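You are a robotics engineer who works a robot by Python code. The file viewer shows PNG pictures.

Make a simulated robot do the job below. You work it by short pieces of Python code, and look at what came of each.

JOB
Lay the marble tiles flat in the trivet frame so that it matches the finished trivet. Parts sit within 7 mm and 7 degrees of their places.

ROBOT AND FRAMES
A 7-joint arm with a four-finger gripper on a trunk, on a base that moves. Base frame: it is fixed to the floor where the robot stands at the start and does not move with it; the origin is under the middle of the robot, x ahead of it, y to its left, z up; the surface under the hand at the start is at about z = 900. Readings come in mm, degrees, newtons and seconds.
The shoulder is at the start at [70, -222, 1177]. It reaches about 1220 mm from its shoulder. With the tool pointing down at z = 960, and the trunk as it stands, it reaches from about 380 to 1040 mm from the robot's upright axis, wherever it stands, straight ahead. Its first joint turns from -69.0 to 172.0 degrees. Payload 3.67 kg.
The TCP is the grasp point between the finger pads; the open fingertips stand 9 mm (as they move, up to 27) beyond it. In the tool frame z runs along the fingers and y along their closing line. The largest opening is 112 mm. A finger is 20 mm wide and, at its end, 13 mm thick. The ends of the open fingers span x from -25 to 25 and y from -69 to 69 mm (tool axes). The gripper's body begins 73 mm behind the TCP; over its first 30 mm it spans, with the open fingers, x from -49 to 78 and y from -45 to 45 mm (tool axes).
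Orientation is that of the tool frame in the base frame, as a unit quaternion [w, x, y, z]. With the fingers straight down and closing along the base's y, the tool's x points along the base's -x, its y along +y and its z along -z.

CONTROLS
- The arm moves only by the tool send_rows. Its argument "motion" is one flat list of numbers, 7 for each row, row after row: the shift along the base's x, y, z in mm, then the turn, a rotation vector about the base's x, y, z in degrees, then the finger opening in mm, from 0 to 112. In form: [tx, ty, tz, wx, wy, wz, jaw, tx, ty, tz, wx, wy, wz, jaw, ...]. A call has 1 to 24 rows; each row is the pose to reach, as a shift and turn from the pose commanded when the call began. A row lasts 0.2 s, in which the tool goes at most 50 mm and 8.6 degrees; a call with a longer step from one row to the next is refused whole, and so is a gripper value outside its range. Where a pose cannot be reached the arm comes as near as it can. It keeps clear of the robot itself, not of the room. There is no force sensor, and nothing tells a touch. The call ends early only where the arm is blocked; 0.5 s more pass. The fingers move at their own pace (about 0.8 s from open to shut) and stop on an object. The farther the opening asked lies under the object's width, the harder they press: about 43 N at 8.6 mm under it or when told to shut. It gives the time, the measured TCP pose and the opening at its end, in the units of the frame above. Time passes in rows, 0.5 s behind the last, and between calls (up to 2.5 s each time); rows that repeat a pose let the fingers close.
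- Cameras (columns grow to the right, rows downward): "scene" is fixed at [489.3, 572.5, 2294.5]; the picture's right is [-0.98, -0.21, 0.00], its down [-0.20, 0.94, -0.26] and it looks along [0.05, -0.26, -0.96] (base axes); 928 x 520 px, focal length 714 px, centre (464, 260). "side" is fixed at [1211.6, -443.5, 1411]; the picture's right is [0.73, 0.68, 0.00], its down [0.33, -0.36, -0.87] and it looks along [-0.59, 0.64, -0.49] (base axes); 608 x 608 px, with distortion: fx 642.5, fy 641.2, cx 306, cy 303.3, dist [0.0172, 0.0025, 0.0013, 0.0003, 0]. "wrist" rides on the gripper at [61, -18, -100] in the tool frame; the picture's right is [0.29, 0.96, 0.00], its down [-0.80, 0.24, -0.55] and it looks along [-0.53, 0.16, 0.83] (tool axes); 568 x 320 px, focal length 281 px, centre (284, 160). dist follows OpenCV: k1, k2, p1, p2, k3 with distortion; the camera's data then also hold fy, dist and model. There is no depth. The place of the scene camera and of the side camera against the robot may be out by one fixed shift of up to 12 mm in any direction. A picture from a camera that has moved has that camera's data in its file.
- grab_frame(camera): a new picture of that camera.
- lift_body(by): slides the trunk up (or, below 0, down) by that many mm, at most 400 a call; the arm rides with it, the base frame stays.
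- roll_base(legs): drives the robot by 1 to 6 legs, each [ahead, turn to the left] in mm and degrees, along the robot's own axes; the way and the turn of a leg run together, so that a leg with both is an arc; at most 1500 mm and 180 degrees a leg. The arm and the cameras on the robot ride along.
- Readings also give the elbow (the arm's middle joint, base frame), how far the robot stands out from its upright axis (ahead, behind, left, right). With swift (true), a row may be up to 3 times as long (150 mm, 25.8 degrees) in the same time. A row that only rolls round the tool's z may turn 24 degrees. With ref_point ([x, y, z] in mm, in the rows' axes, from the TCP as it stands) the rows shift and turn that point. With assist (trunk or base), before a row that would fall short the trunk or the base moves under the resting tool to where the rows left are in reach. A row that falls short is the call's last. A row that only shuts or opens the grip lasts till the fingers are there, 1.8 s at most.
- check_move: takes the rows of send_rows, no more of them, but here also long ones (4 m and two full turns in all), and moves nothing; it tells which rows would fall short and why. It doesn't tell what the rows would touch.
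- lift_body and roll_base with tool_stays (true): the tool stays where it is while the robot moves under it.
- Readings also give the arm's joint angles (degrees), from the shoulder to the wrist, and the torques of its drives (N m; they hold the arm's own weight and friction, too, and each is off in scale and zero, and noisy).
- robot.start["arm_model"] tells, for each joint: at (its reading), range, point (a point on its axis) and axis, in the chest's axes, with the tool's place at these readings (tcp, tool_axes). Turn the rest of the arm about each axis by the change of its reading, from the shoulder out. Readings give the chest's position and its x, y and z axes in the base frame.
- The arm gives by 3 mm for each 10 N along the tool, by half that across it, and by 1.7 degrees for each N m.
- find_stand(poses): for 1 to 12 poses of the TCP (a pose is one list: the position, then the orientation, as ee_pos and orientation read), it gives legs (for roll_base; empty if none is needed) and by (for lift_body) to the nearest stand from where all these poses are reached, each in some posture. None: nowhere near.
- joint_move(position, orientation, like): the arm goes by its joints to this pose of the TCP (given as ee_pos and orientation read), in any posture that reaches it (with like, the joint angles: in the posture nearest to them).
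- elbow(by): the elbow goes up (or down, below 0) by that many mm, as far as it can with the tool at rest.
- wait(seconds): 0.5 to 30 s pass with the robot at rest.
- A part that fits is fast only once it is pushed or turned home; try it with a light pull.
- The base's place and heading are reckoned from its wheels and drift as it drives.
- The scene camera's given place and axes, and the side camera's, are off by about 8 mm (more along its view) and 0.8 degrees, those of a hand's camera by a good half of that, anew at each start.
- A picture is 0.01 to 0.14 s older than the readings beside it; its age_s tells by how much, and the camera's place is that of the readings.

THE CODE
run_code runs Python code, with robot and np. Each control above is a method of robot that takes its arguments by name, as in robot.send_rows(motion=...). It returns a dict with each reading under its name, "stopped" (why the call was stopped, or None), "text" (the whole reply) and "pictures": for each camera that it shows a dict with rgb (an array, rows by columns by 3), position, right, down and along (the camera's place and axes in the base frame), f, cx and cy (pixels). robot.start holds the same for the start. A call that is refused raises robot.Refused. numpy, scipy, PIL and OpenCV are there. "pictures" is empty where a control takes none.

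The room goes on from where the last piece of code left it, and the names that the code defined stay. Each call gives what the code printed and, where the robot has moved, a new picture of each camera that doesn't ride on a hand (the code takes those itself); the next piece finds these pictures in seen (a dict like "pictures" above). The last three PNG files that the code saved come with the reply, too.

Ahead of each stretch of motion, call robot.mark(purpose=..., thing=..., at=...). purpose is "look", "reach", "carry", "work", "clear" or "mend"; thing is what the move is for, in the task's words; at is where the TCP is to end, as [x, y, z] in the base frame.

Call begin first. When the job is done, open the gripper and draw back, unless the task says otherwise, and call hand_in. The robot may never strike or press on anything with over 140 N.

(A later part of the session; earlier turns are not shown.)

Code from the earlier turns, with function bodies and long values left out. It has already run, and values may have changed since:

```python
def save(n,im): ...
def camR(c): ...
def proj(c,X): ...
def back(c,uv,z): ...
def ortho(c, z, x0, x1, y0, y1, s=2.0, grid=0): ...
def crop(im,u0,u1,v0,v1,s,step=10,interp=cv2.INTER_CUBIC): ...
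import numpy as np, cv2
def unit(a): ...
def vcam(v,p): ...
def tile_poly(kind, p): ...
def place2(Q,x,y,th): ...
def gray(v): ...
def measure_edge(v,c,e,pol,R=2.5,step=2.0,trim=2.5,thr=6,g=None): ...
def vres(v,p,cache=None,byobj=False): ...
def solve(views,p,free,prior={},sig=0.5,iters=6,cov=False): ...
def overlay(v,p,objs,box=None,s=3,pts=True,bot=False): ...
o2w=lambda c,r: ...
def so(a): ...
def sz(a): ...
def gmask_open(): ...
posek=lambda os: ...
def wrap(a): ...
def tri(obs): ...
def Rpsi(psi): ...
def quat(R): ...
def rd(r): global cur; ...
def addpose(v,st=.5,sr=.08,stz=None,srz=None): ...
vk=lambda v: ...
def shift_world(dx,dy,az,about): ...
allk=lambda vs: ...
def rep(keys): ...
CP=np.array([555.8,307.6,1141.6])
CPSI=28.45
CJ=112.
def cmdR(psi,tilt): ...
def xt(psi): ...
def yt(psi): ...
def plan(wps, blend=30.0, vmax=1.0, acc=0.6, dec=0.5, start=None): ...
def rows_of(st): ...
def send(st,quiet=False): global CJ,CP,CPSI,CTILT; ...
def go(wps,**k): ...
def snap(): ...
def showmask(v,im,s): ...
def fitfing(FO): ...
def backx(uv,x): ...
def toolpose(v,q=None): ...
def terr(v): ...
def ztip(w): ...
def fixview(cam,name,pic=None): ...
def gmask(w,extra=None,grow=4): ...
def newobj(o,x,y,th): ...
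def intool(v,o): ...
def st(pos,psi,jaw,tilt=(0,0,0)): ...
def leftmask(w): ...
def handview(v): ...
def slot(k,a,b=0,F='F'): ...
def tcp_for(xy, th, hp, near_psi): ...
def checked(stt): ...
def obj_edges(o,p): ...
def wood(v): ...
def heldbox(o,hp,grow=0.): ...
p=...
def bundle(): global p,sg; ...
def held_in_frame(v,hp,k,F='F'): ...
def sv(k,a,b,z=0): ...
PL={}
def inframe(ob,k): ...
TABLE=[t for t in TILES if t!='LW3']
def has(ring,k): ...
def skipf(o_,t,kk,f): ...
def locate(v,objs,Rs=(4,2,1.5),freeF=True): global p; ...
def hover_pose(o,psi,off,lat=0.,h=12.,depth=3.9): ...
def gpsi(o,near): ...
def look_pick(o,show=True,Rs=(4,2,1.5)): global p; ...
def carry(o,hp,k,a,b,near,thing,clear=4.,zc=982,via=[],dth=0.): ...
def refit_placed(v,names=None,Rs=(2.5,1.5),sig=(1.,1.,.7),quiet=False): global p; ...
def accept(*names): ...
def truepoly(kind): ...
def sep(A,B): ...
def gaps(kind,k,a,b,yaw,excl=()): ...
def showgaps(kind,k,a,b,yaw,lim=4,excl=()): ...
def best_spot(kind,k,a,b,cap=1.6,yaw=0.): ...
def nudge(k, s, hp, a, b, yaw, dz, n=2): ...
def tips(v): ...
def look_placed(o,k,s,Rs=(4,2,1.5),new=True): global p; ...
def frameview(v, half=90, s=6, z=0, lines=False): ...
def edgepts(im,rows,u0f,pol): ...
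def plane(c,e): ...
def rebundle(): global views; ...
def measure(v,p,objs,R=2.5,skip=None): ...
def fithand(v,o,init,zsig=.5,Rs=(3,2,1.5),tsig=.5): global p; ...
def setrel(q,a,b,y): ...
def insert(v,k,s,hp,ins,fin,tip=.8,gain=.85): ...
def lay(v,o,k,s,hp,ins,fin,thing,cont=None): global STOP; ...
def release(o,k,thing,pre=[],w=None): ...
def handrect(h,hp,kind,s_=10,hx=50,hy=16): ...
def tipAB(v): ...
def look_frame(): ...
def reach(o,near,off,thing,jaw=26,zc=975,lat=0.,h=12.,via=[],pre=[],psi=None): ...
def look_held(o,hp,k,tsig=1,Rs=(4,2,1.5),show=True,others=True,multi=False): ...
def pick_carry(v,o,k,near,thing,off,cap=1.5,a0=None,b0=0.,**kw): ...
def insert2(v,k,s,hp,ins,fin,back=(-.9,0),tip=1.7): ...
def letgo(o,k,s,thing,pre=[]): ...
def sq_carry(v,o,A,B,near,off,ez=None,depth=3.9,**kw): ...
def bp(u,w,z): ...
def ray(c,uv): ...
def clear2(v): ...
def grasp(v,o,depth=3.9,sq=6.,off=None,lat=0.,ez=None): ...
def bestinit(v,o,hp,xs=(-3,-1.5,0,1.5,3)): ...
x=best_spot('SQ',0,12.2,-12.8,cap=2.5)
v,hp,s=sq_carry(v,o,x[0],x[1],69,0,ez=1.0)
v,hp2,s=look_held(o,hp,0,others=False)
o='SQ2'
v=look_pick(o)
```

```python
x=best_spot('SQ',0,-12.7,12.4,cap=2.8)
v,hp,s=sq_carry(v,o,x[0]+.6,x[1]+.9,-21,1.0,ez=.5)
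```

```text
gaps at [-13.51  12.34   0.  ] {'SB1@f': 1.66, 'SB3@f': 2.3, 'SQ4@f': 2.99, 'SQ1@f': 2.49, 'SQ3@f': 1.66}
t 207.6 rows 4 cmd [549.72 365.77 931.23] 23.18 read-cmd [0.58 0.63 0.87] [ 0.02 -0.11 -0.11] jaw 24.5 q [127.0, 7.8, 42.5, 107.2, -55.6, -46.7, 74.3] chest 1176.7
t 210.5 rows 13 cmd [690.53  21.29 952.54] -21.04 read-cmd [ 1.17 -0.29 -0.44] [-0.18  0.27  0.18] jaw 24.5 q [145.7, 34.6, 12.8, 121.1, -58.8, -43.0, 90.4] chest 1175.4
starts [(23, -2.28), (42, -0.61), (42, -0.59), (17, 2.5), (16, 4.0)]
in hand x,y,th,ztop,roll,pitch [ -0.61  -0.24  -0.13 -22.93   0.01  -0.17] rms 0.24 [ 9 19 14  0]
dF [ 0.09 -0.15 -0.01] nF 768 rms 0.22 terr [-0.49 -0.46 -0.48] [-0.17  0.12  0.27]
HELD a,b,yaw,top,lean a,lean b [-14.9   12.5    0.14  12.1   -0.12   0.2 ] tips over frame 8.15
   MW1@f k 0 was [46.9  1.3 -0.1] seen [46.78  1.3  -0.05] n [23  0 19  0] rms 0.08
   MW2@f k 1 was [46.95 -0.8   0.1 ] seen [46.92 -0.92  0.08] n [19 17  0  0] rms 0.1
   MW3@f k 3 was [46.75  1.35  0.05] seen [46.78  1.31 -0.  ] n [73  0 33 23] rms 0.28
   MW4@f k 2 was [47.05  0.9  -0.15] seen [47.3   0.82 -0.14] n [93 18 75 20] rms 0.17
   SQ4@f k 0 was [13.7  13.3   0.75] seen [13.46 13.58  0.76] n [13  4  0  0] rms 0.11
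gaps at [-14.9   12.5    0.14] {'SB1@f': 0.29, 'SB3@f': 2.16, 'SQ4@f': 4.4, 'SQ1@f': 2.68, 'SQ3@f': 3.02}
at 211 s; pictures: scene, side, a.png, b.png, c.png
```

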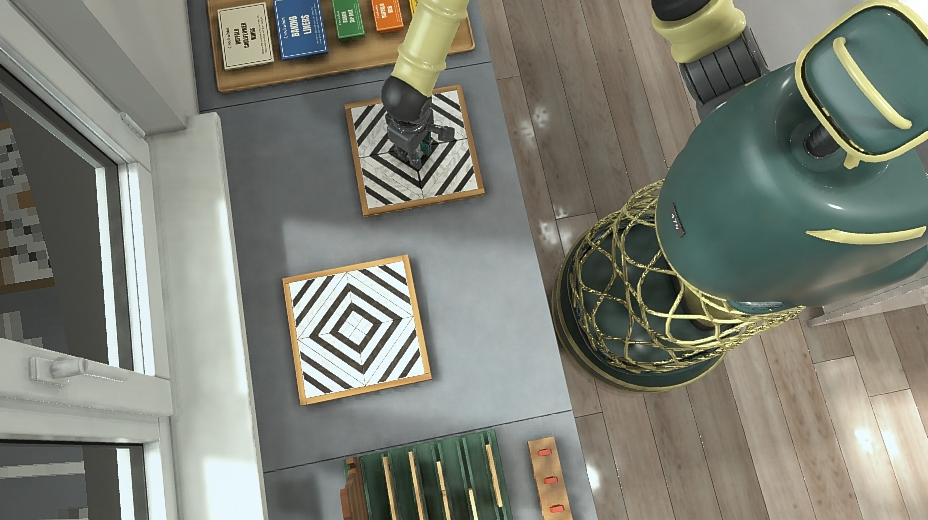

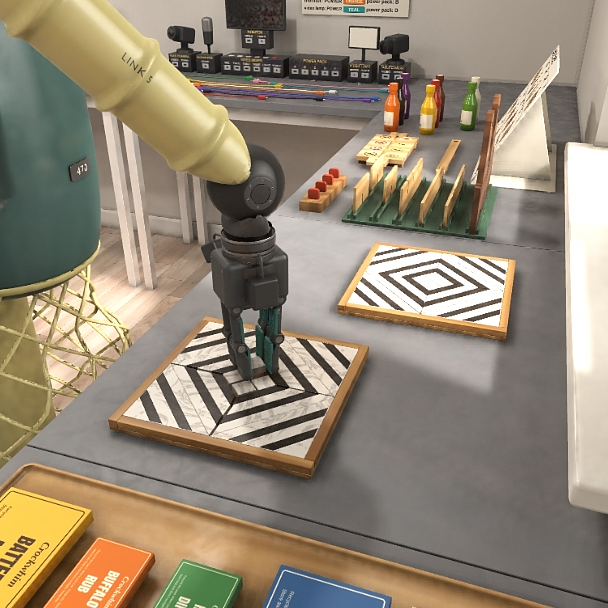

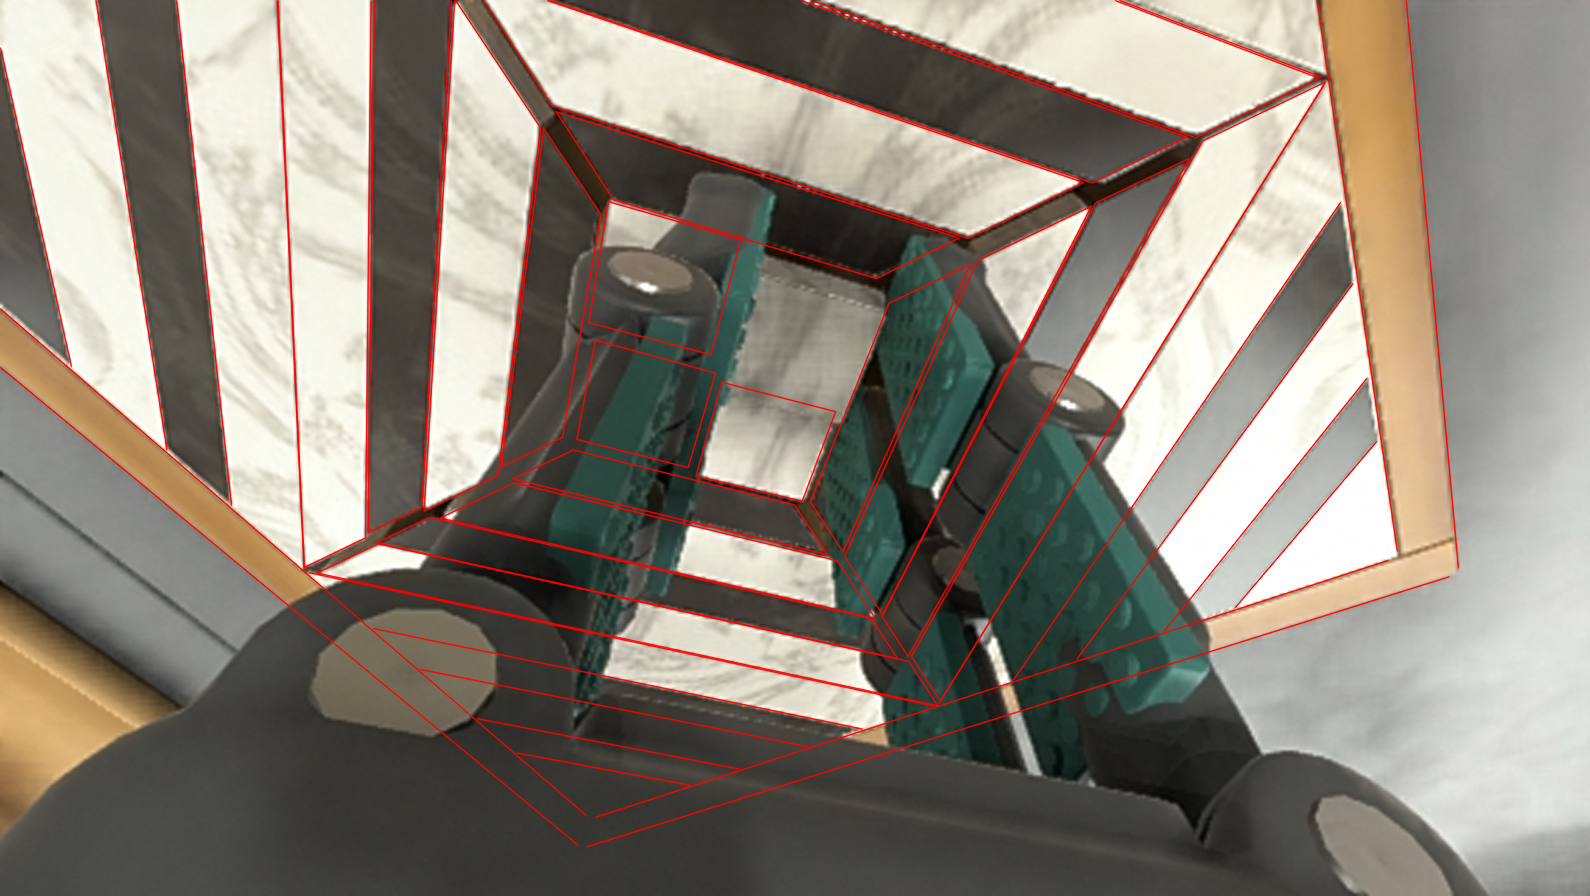

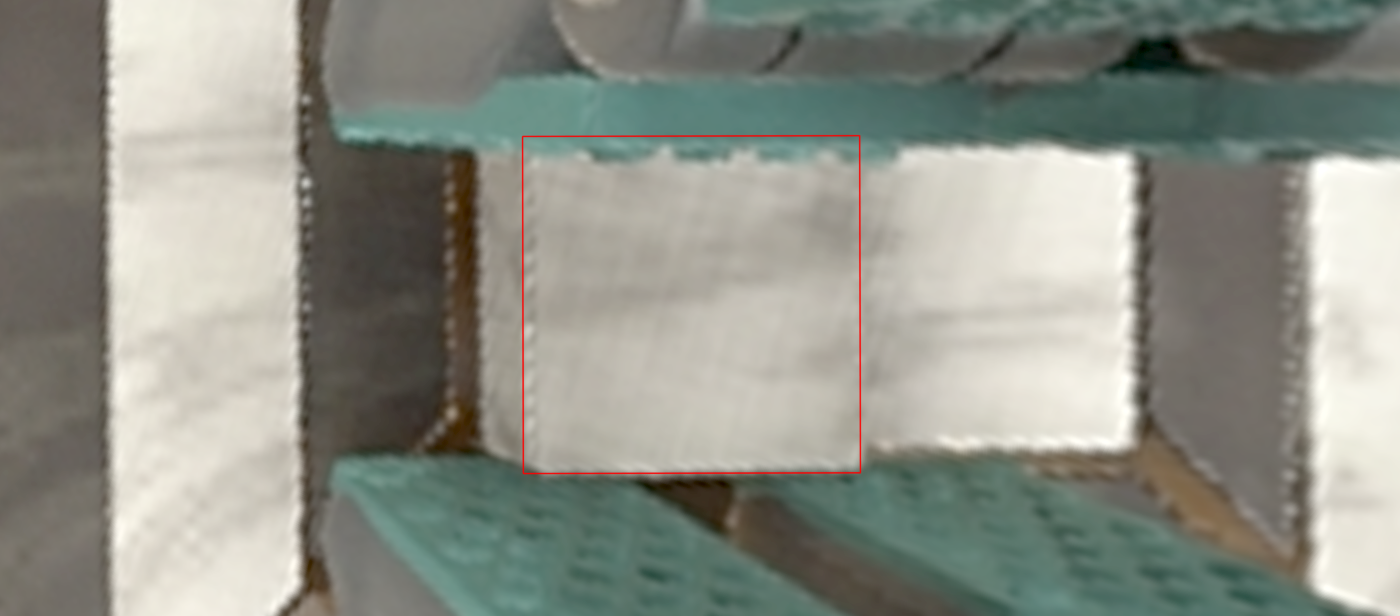

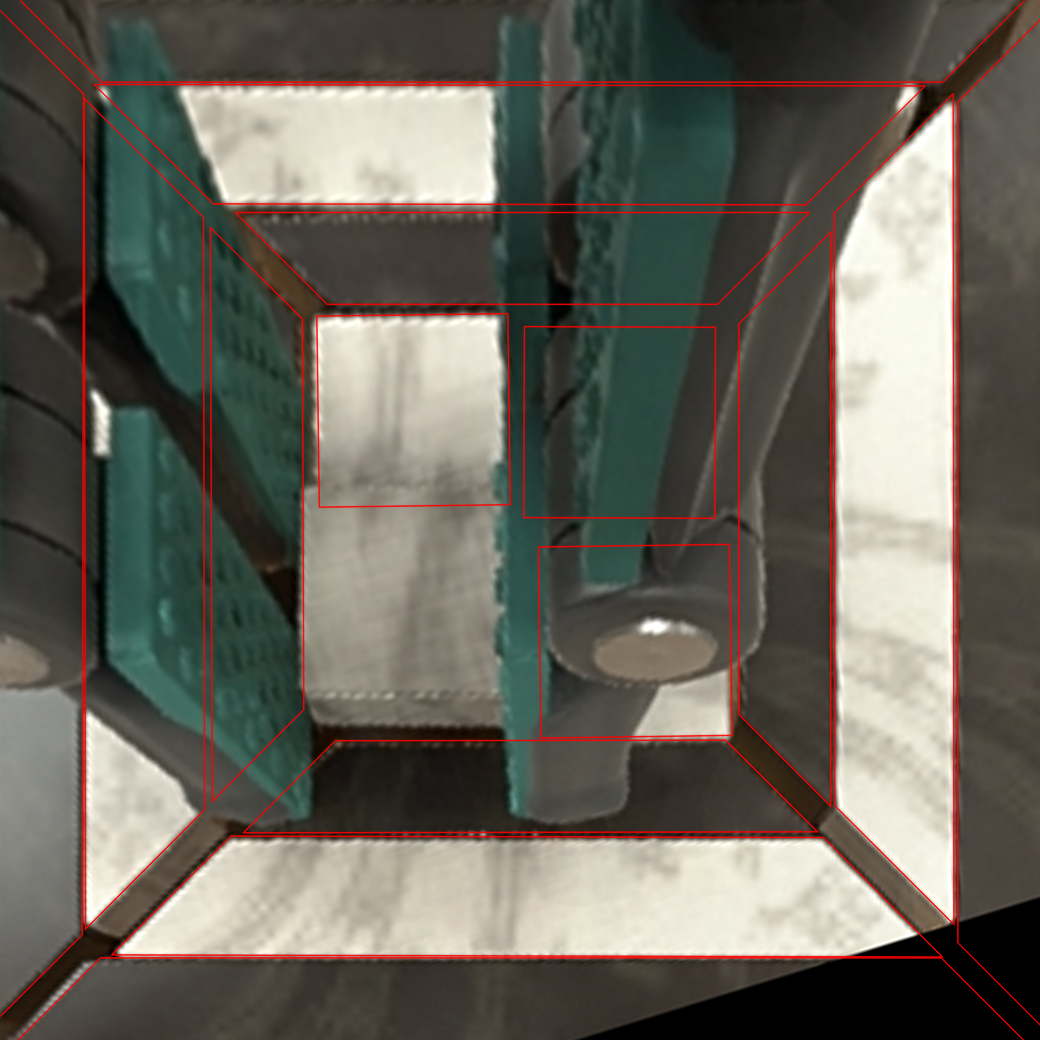

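```python
hp[0]=-.4; s=held_in_frame(v,hp,0)
send(insert(v,0,s,hp,(-13.1,12.7,0),(-13.2,12.7,0),tip=1.0))
v,hp2,s=look_held(o,hp,0,others=False); showgaps('SQ',0,*s[:3]); print(cur['joint torques'])
assert s[3]<7.0 and tips(v)<2.8 and abs(hp2[3]-hp[3])<.8
v=letgo(o,0,s,'square white marble tile'); save('b.png',frameview(v,half=45,s=12))
```

```text
t 211.3 rows 3 cmd [692.    20.95 945.39] -21.19 read-cmd [ 1.8  -1.55 -1.19] [-0.09  0.13 -0.13] jaw 24.5 q [145.1, 34.4, 12.5, 120.9, -58.9, -42.3, 90.8] chest 1175.4
in hand x,y,th,ztop,roll,pitch [ -0.57  -0.25  -0.13 -22.91  -0.    -0.06] rms 0.33 [12 19 15  0]
dF [ 0.06  0.   -0.01] nF 741 rms 0.25 terr [-0.01 -0.54  0.56] [-0.12  0.13 -0.04]
HELD a,b,yaw,top,lean a,lean b [-12.91  12.8   -0.31   6.01   0.02   0.16] tips over frame 2.03
gaps at [-12.91  12.8   -0.31] {'SB1@f': 2.2, 'SB3@f': 1.77, 'SQ4@f': 2.31, 'SQ1@f': 2.91, 'SQ3@f': 1.13}
[36.46, -16.41, 6.65, -6.79, 0.74, 0.05, 0.35]
t 212.6 rows 3 cmd [692.    20.95 957.39] -21.19 read-cmd [-0.1   0.15 -1.09] [ 0.02  0.11 -0.13] jaw 37.7 q [146.1, 34.9, 12.8, 121.1, -58.4, -43.5, 90.5] chest 1177.8
dF [ 0.18 -0.07 -0.01] nF 782 rms 0.21 terr [-1.43 -0.31  0.5 ] [-0.06  0.12 -0.05]
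   SQ2@f k 0 was [-12.91  12.8   -0.31] seen [-13.35  12.62   0.46] n [18 17 19 17] rms 0.25
   LW3@f k 1 was [73.5  1.   0. ] seen [73.36  0.92  0.09] n [60 21 39  0] rms 0.4
   LW2@f k 2 was [73.4 -0.  -0.1] seen [73.99  0.33 -0.4 ] n [25  0 57 21] rms 0.25
   LW4@f k 0 was [73.1   1.45  0.  ] seen [73.07  1.45  0.08] n [40  0 41  0] rms 0.17
   LW1@f k 3 was [73.44  0.04 -0.04] seen [73.27  0.04  0.29] n [90  0 74  0] rms 0.29
   MW1@f k 0 was [46.9  1.3 -0.1] seen [46.81  1.14  0.02] n [36  4 30  0] rms 0.09
   MW2@f k 1 was [46.95 -0.8   0.1 ] seen [46.95 -0.93  0.15] n [16 19  0  0] rms 0.17
   MW3@f k 3 was [46.75  1.35  0.05] seen [46.76  1.34  0.02] n [57  0 15 22] rms 0.26
   MW4@f k 2 was [47.05  0.9  -0.15] seen [47.29  0.82 -0.11] n [86 16 72 19] rms 0.16
   SB1@f k 2 was [33.3  1.3  0.1] seen [33.74  1.3   0.2 ] n [ 0  0 21  0] rms 0.21
   SB3@f k 1 was [32.85 -0.7   0.2 ] seen [32.41 -0.7   0.43] n [ 0  0 31  0] rms 0.67
   SQ4@f k 0 was [13.7  13.3   0.75] seen [13.5  13.59  0.79] n [16 14 17 14] rms 0.16
   SQ1@f k 0 was [-15.15 -14.4    0.8 ] seen [-15.15 -14.21   0.83] n [ 0 18  0  0] rms 0.14
   SQ3@f k 0 was [ 12.19 -12.45  -0.17] seen [ 12.19 -12.06  -0.15] n [ 0 14  0  0] rms 0.11
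gaps at [-13.35  12.62   0.46] {'SB1@f': 1.78, 'SB3@f': 2.0, 'SQ4@f': 2.92, 'SQ1@f': 2.85, 'SQ3@f': 1.4}
at 213 s; pictures: scene, side, a.png, c.png, b.png
```

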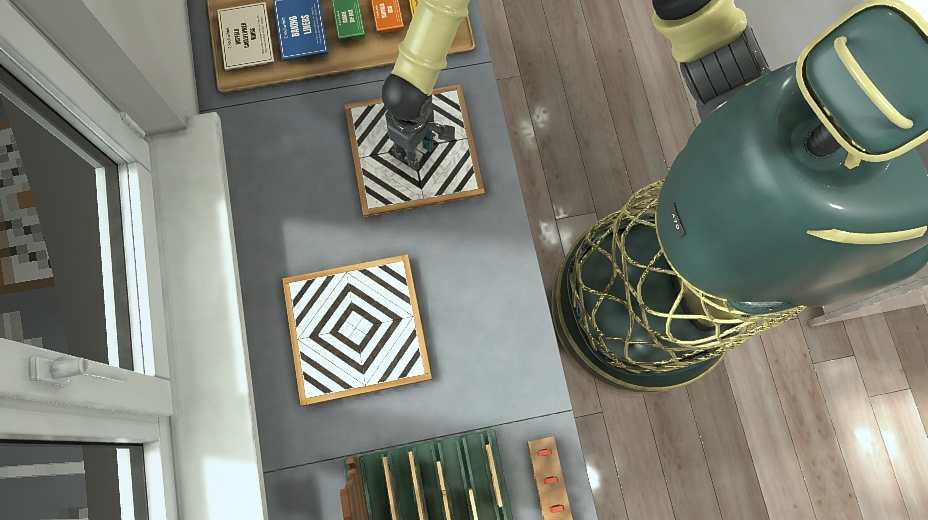

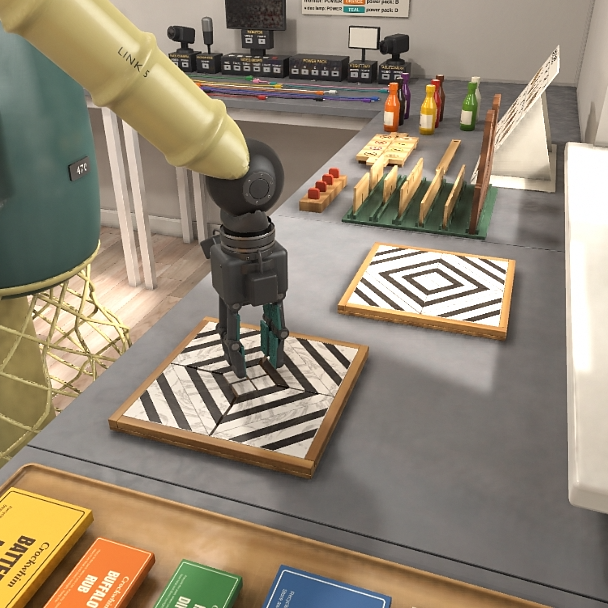

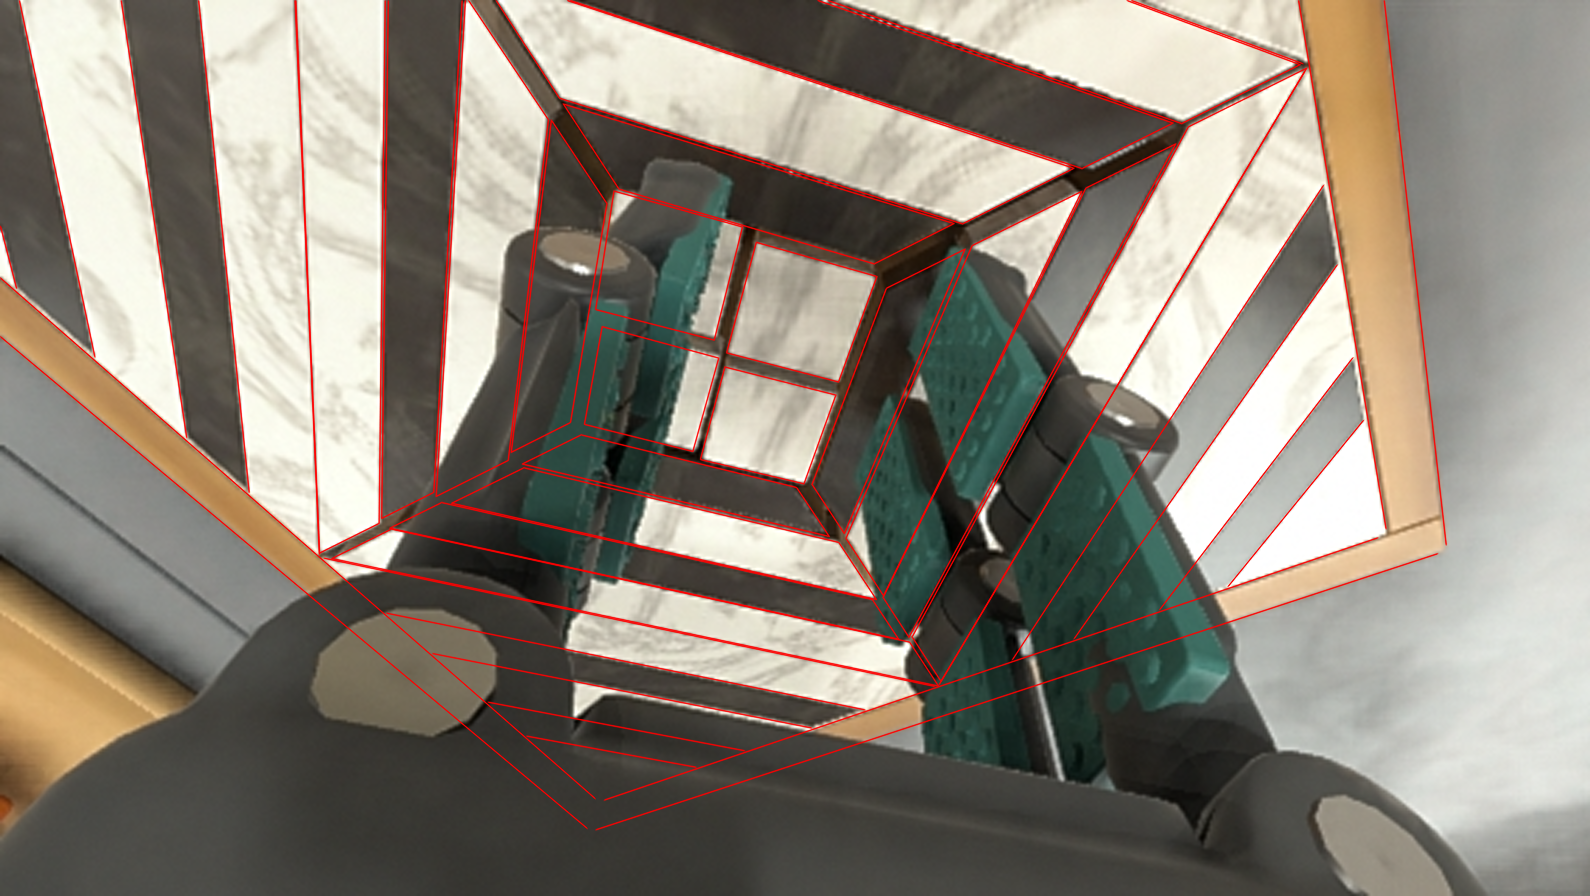

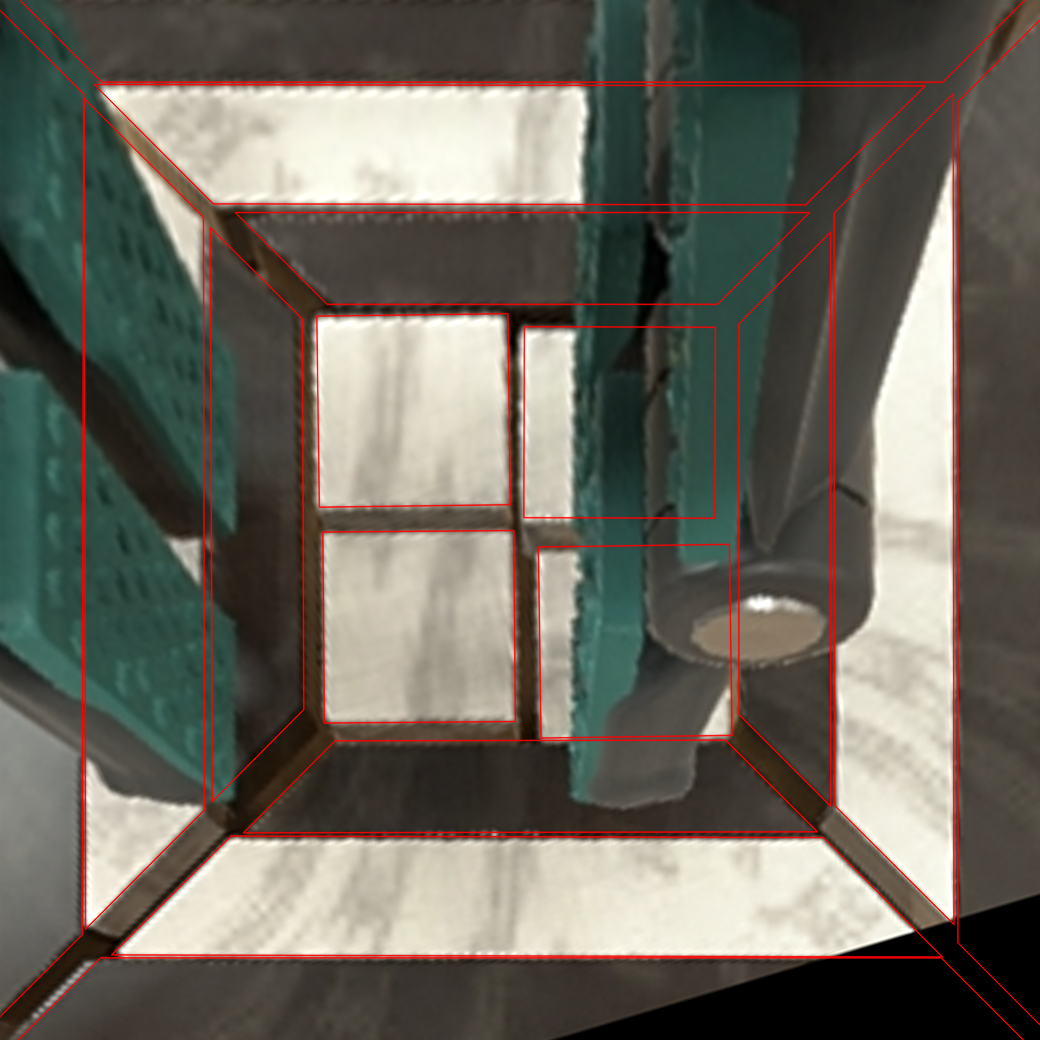

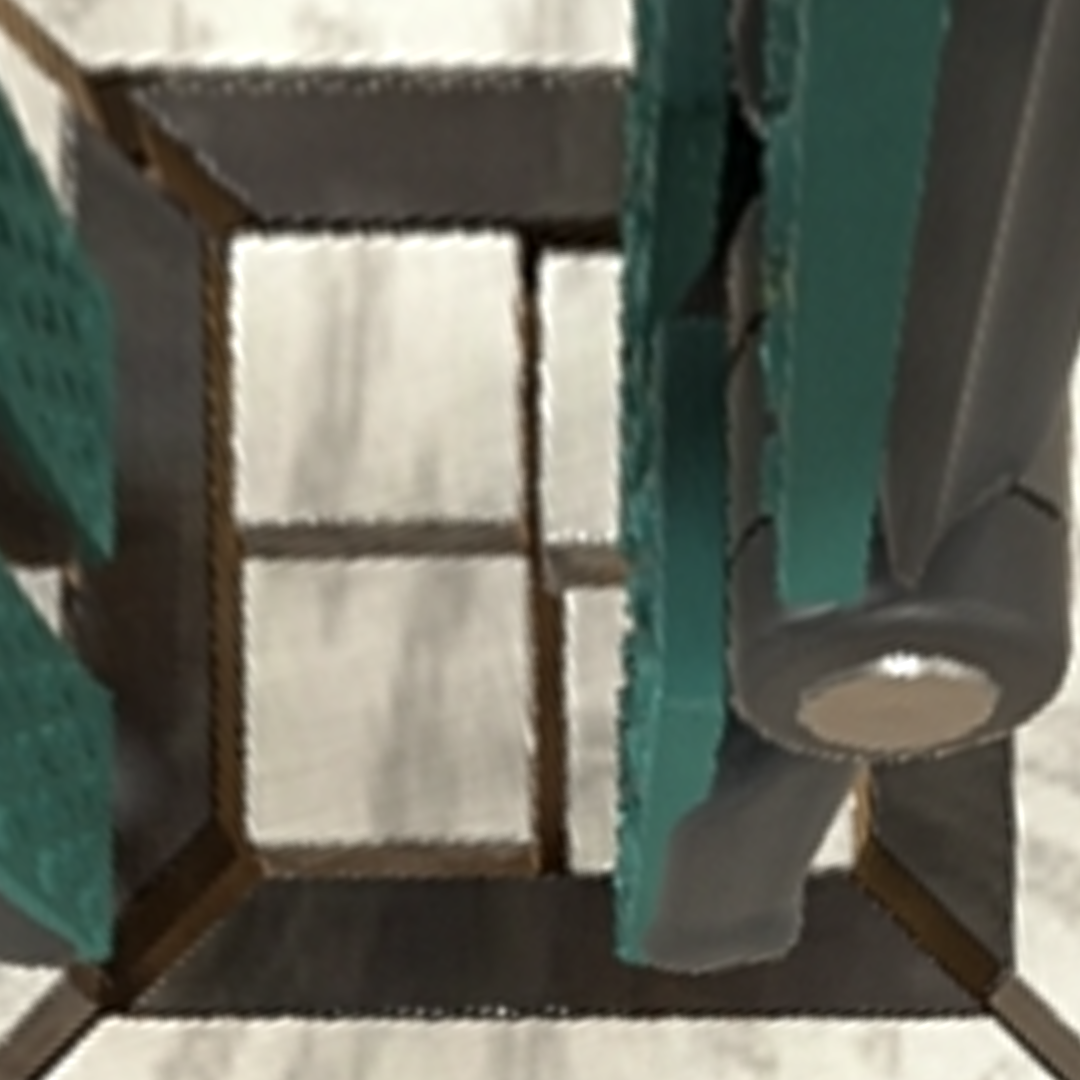

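```python
Hc=np.array([535.,30.,1075.])
robot.mark(purpose='clear',thing='trivet frame',at=[float(a) for a in Hc])
send(checked(plan([(np.r_[CP[:2],1005],CPSI,70),(Hc,CPSI,112)],blend=40,dec=.3)))
v=snap(); v['mask']=gmask(v['jaw'],grow=2); dF=locate(v,['F'],(4,2,1.5)); r=vres(v,p,byobj=True); print('dF',dF,len(r['F']),np.std(r['F']),terr(v))
refit_placed(v)
save('a.png',overlay(v,p,[],None,2.8,pts=False))
g=robot.grab_frame(camera='scene')['pictures']['scene']['rgb']; save('b.png',cv2.resize(g[70:420,260:510],None,fx=4,fy=4,interpolation=cv2.INTER_CUBIC))
g=robot.grab_frame(camera='side')['pictures']['side']['rgb']; save('c.png',cv2.resize(g[230:490,95:530],None,fx=4,fy=4,interpolation=cv2.INTER_CUBIC))
```

```text
t 214.4 rows 7 cmd [ 535.   30. 1075.] -21.19 read-cmd [-0.4  0.5  0.9] [-0.04 -0.23 -0.13] jaw 110.4 q [164.8, 33.0, 17.9, 137.6, -50.6, -49.0, 99.5] chest 1177.9
dF [ 0.04 -0.04  0.  ] 566 0.18128783815050986 (array([-1.39,  1.17,  0.5 ]), array([-0.14, -0.24, -0.02]))
   LW3@f k 1 was [73.5  1.   0. ] seen [73.19  0.73 -0.05] n [44  6 38  0] rms 0.15
   LW2@f k 2 was [73.4 -0.  -0.1] seen [73.09 -0.11 -0.07] n [67  6 55  6] rms 0.18
   LW4@f k 0 was [73.1   1.45  0.  ] seen [72.9   1.45  0.09] n [33  0 45  0] rms 0.29
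   LW1@f k 3 was [73.44  0.04 -0.04] seen [72.97  0.36  0.  ] n [40  0 39  6] rms 0.19
   MW1@f k 0 was [46.9  1.3 -0.1] seen [46.89  1.33 -0.01] n [36  3 25  4] rms 0.11
   MW2@f k 1 was [46.95 -0.8   0.1 ] seen [47.13 -0.6   0.11] n [30  6 20  3] rms 0.12
   MW3@f k 3 was [46.75  1.35  0.05] seen [46.81  1.25  0.03] n [30  4 20  6] rms 0.09
   MW4@f k 2 was [47.05  0.9  -0.15] seen [47.14  0.86 -0.15] n [43  6 29  6] rms 0.09
   SB3@f k 1 was [32.85 -0.7   0.2 ] seen [33.31 -0.7   0.22] n [ 0  0 12  0] rms 0.26
   SQ4@f k 0 was [13.7  13.3   0.75] seen [13.74 13.67  0.75] n [6 4 6 4] rms 0.19
   SQ1@f k 0 was [-15.15 -14.4    0.8 ] seen [-15.43 -14.2    0.81] n [7 5 7 5] rms 0.12
   SQ3@f k 0 was [ 12.19 -12.45  -0.17] seen [ 12.15 -12.29  -0.17] n [6 4 7 4] rms 0.09
   SQ2@f k 0 was [-13.35  12.62   0.46] seen [-13.31  12.81   0.47] n [7 5 7 5] rms 0.12
at 214 s; pictures: scene, side, a.png, b.png, c.png
```

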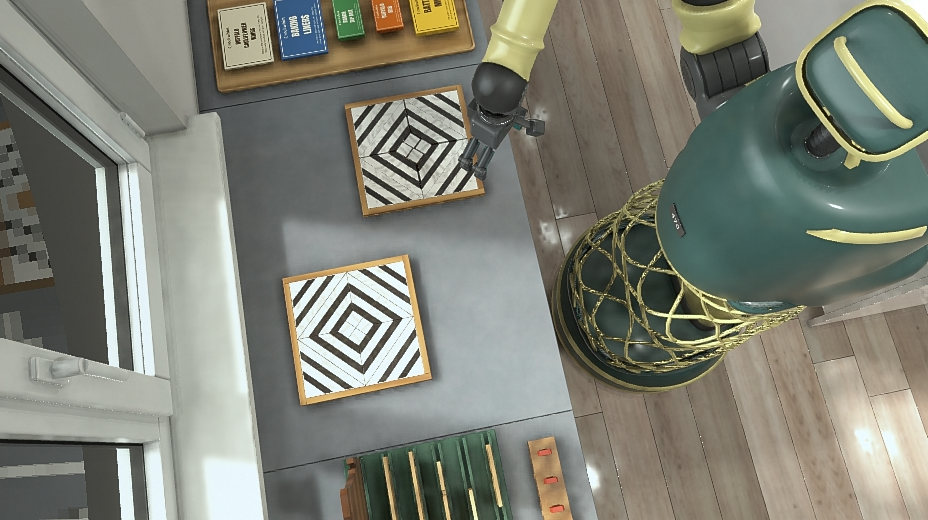

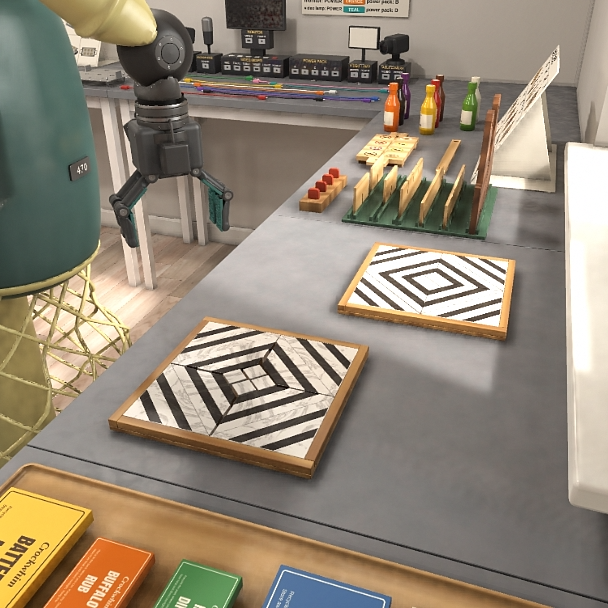

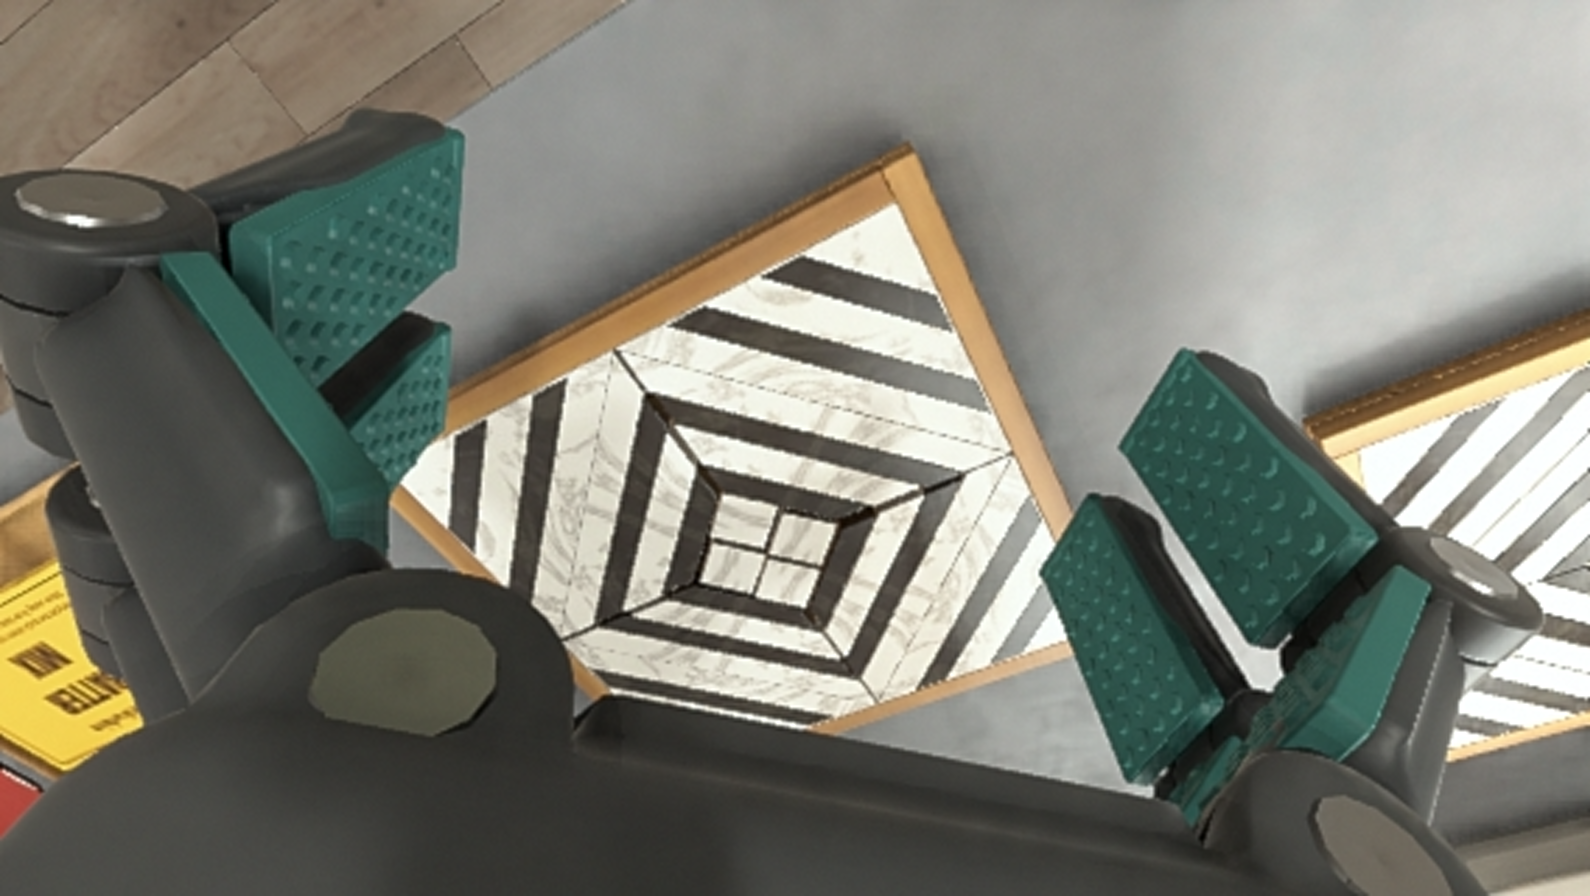

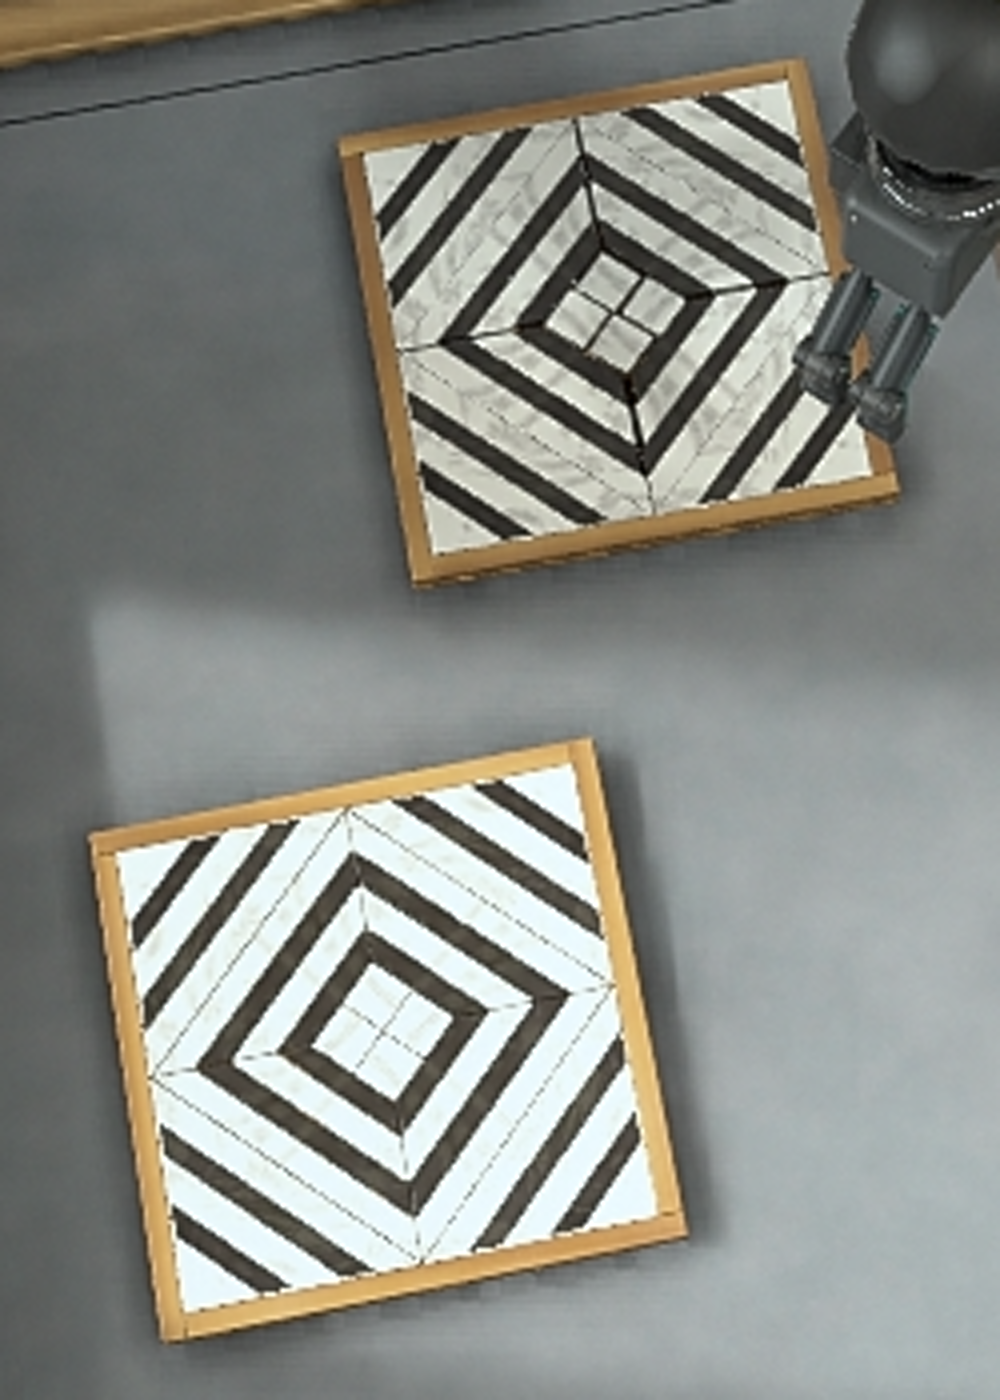

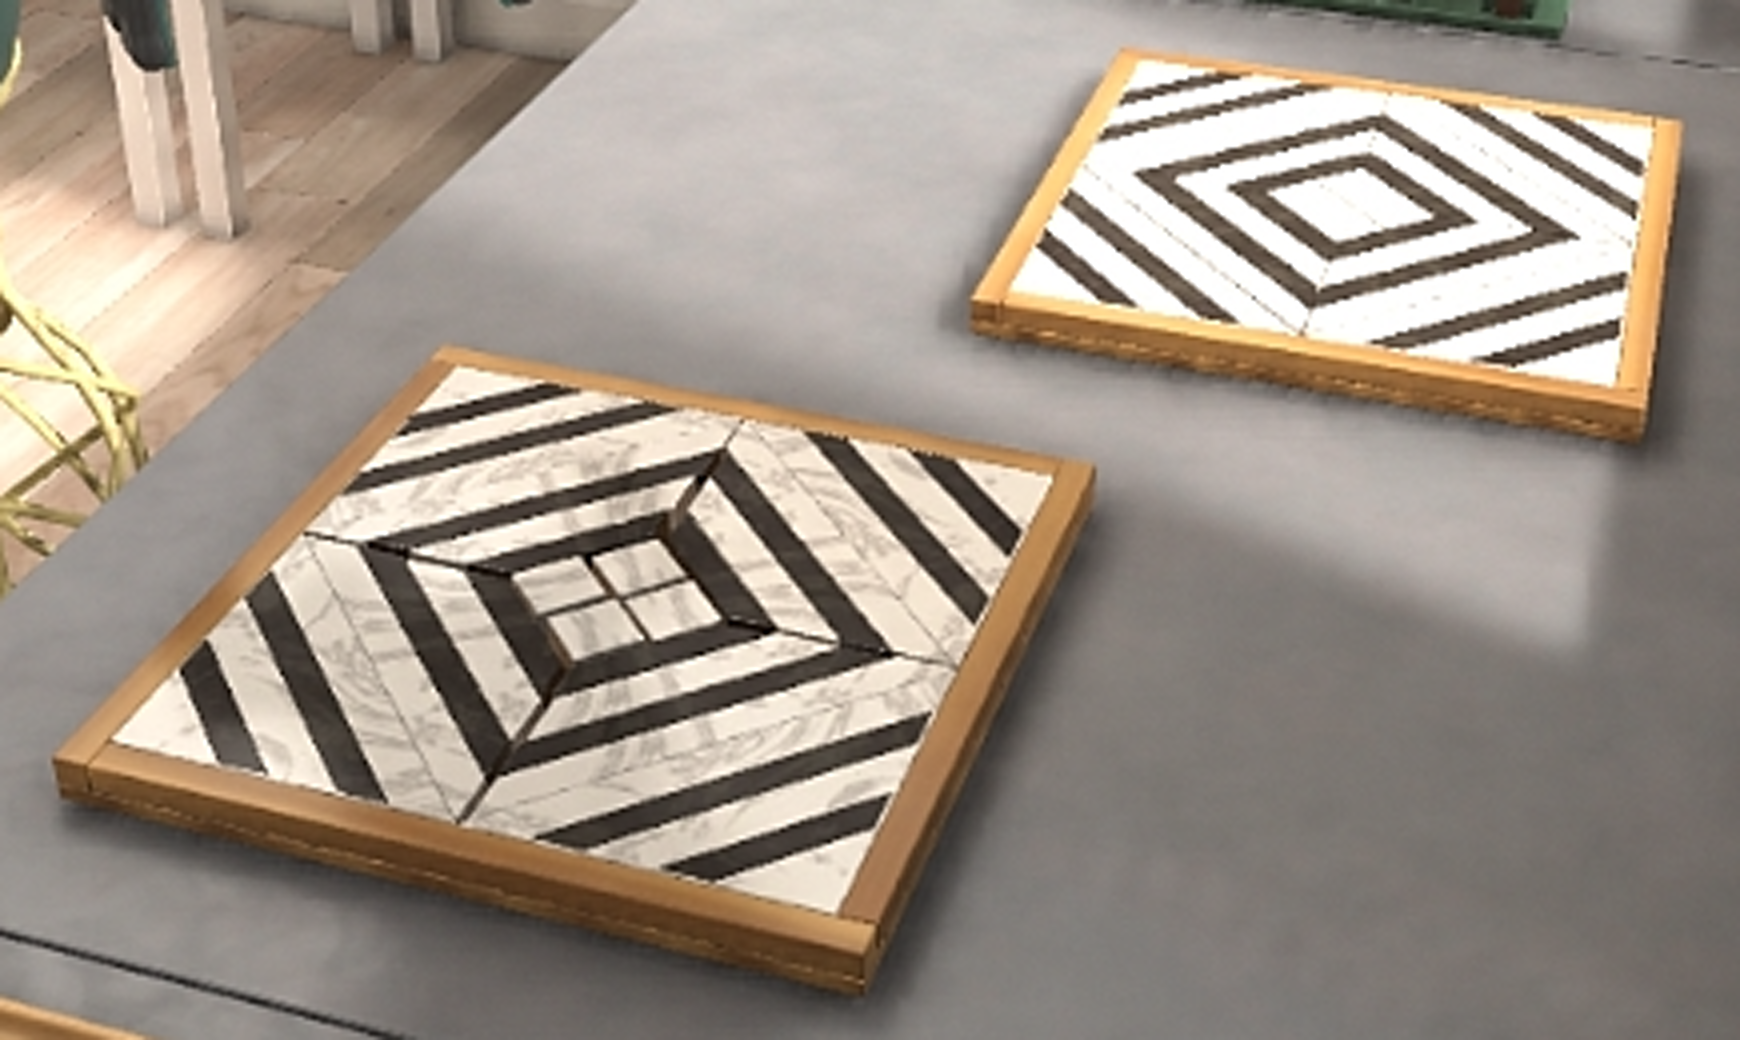

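```python
nom={'LW':(p['d0']+p['e1'])/2,'LB':(p['e1']+p['e2'])/2,'MW':(p['e2']+p['e3'])/2,'SB':(p['e3']+p['e4'])/2}
for q in PL:
    a_=inframe(q,PL[q]); t_=np.sign(a_[:2])*p['e4']/2 if q[:2]=='SQ' else np.array([nom[q[:2]],0])
    print(q,'off %.1f mm, %.1f deg'%(np.linalg.norm(a_[:2]-t_),a_[2]))
print(len(PL),TABLE)
save('a.png',frameview(v,half=90,s=6,lines=True))
a0=robot.start['pictures']['scene']['rgb']; a1=robot.grab_frame(camera='scene')['pictures']['scene']['rgb']
save('b.png',cv2.resize(np.hstack([a0[:,180:620],a1[:,180:620]]),None,fx=2,fy=2,interpolation=cv2.INTER_CUBIC))
a0=robot.start['pictures']['side']['rgb']; a1=robot.grab_frame(camera='side')['pictures']['side']['rgb']
save('c.png',cv2.resize(np.hstack([a0,a1]),None,fx=1.5,fy=1.5,interpolation=cv2.INTER_CUBIC))
```

```text
LW3@f off 1.1 mm, 0.0 deg
LW2@f off 0.3 mm, -0.1 deg
LW4@f off 1.5 mm, 0.0 deg
LW1@f off 0.4 mm, -0.0 deg
LB2@f off 1.3 mm, 0.0 deg
LB1@f off 1.3 mm, 0.0 deg
LB3@f off 1.4 mm, -0.1 deg
LB4@f off 1.3 mm, 0.0 deg
MW1@f off 2.3 mm, -0.1 deg
MW2@f off 2.1 mm, 0.1 deg
MW3@f off 2.2 mm, 0.1 deg
MW4@f off 2.2 mm, -0.2 deg
SB1@f off 2.7 mm, 0.1 deg
SB3@f off 2.0 mm, 0.2 deg
SB2@f off 2.2 mm, 0.0 deg
SB4@f off 1.8 mm, 0.0 deg
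SQ4@f off 1.9 mm, 0.8 deg
SQ1@f off 3.7 mm, 0.8 deg
SQ3@f off 0.3 mm, -0.2 deg
SQ2@f off 1.3 mm, 0.5 deg
20 []
at 214 s; pictures: a.png, b.png, c.png
```

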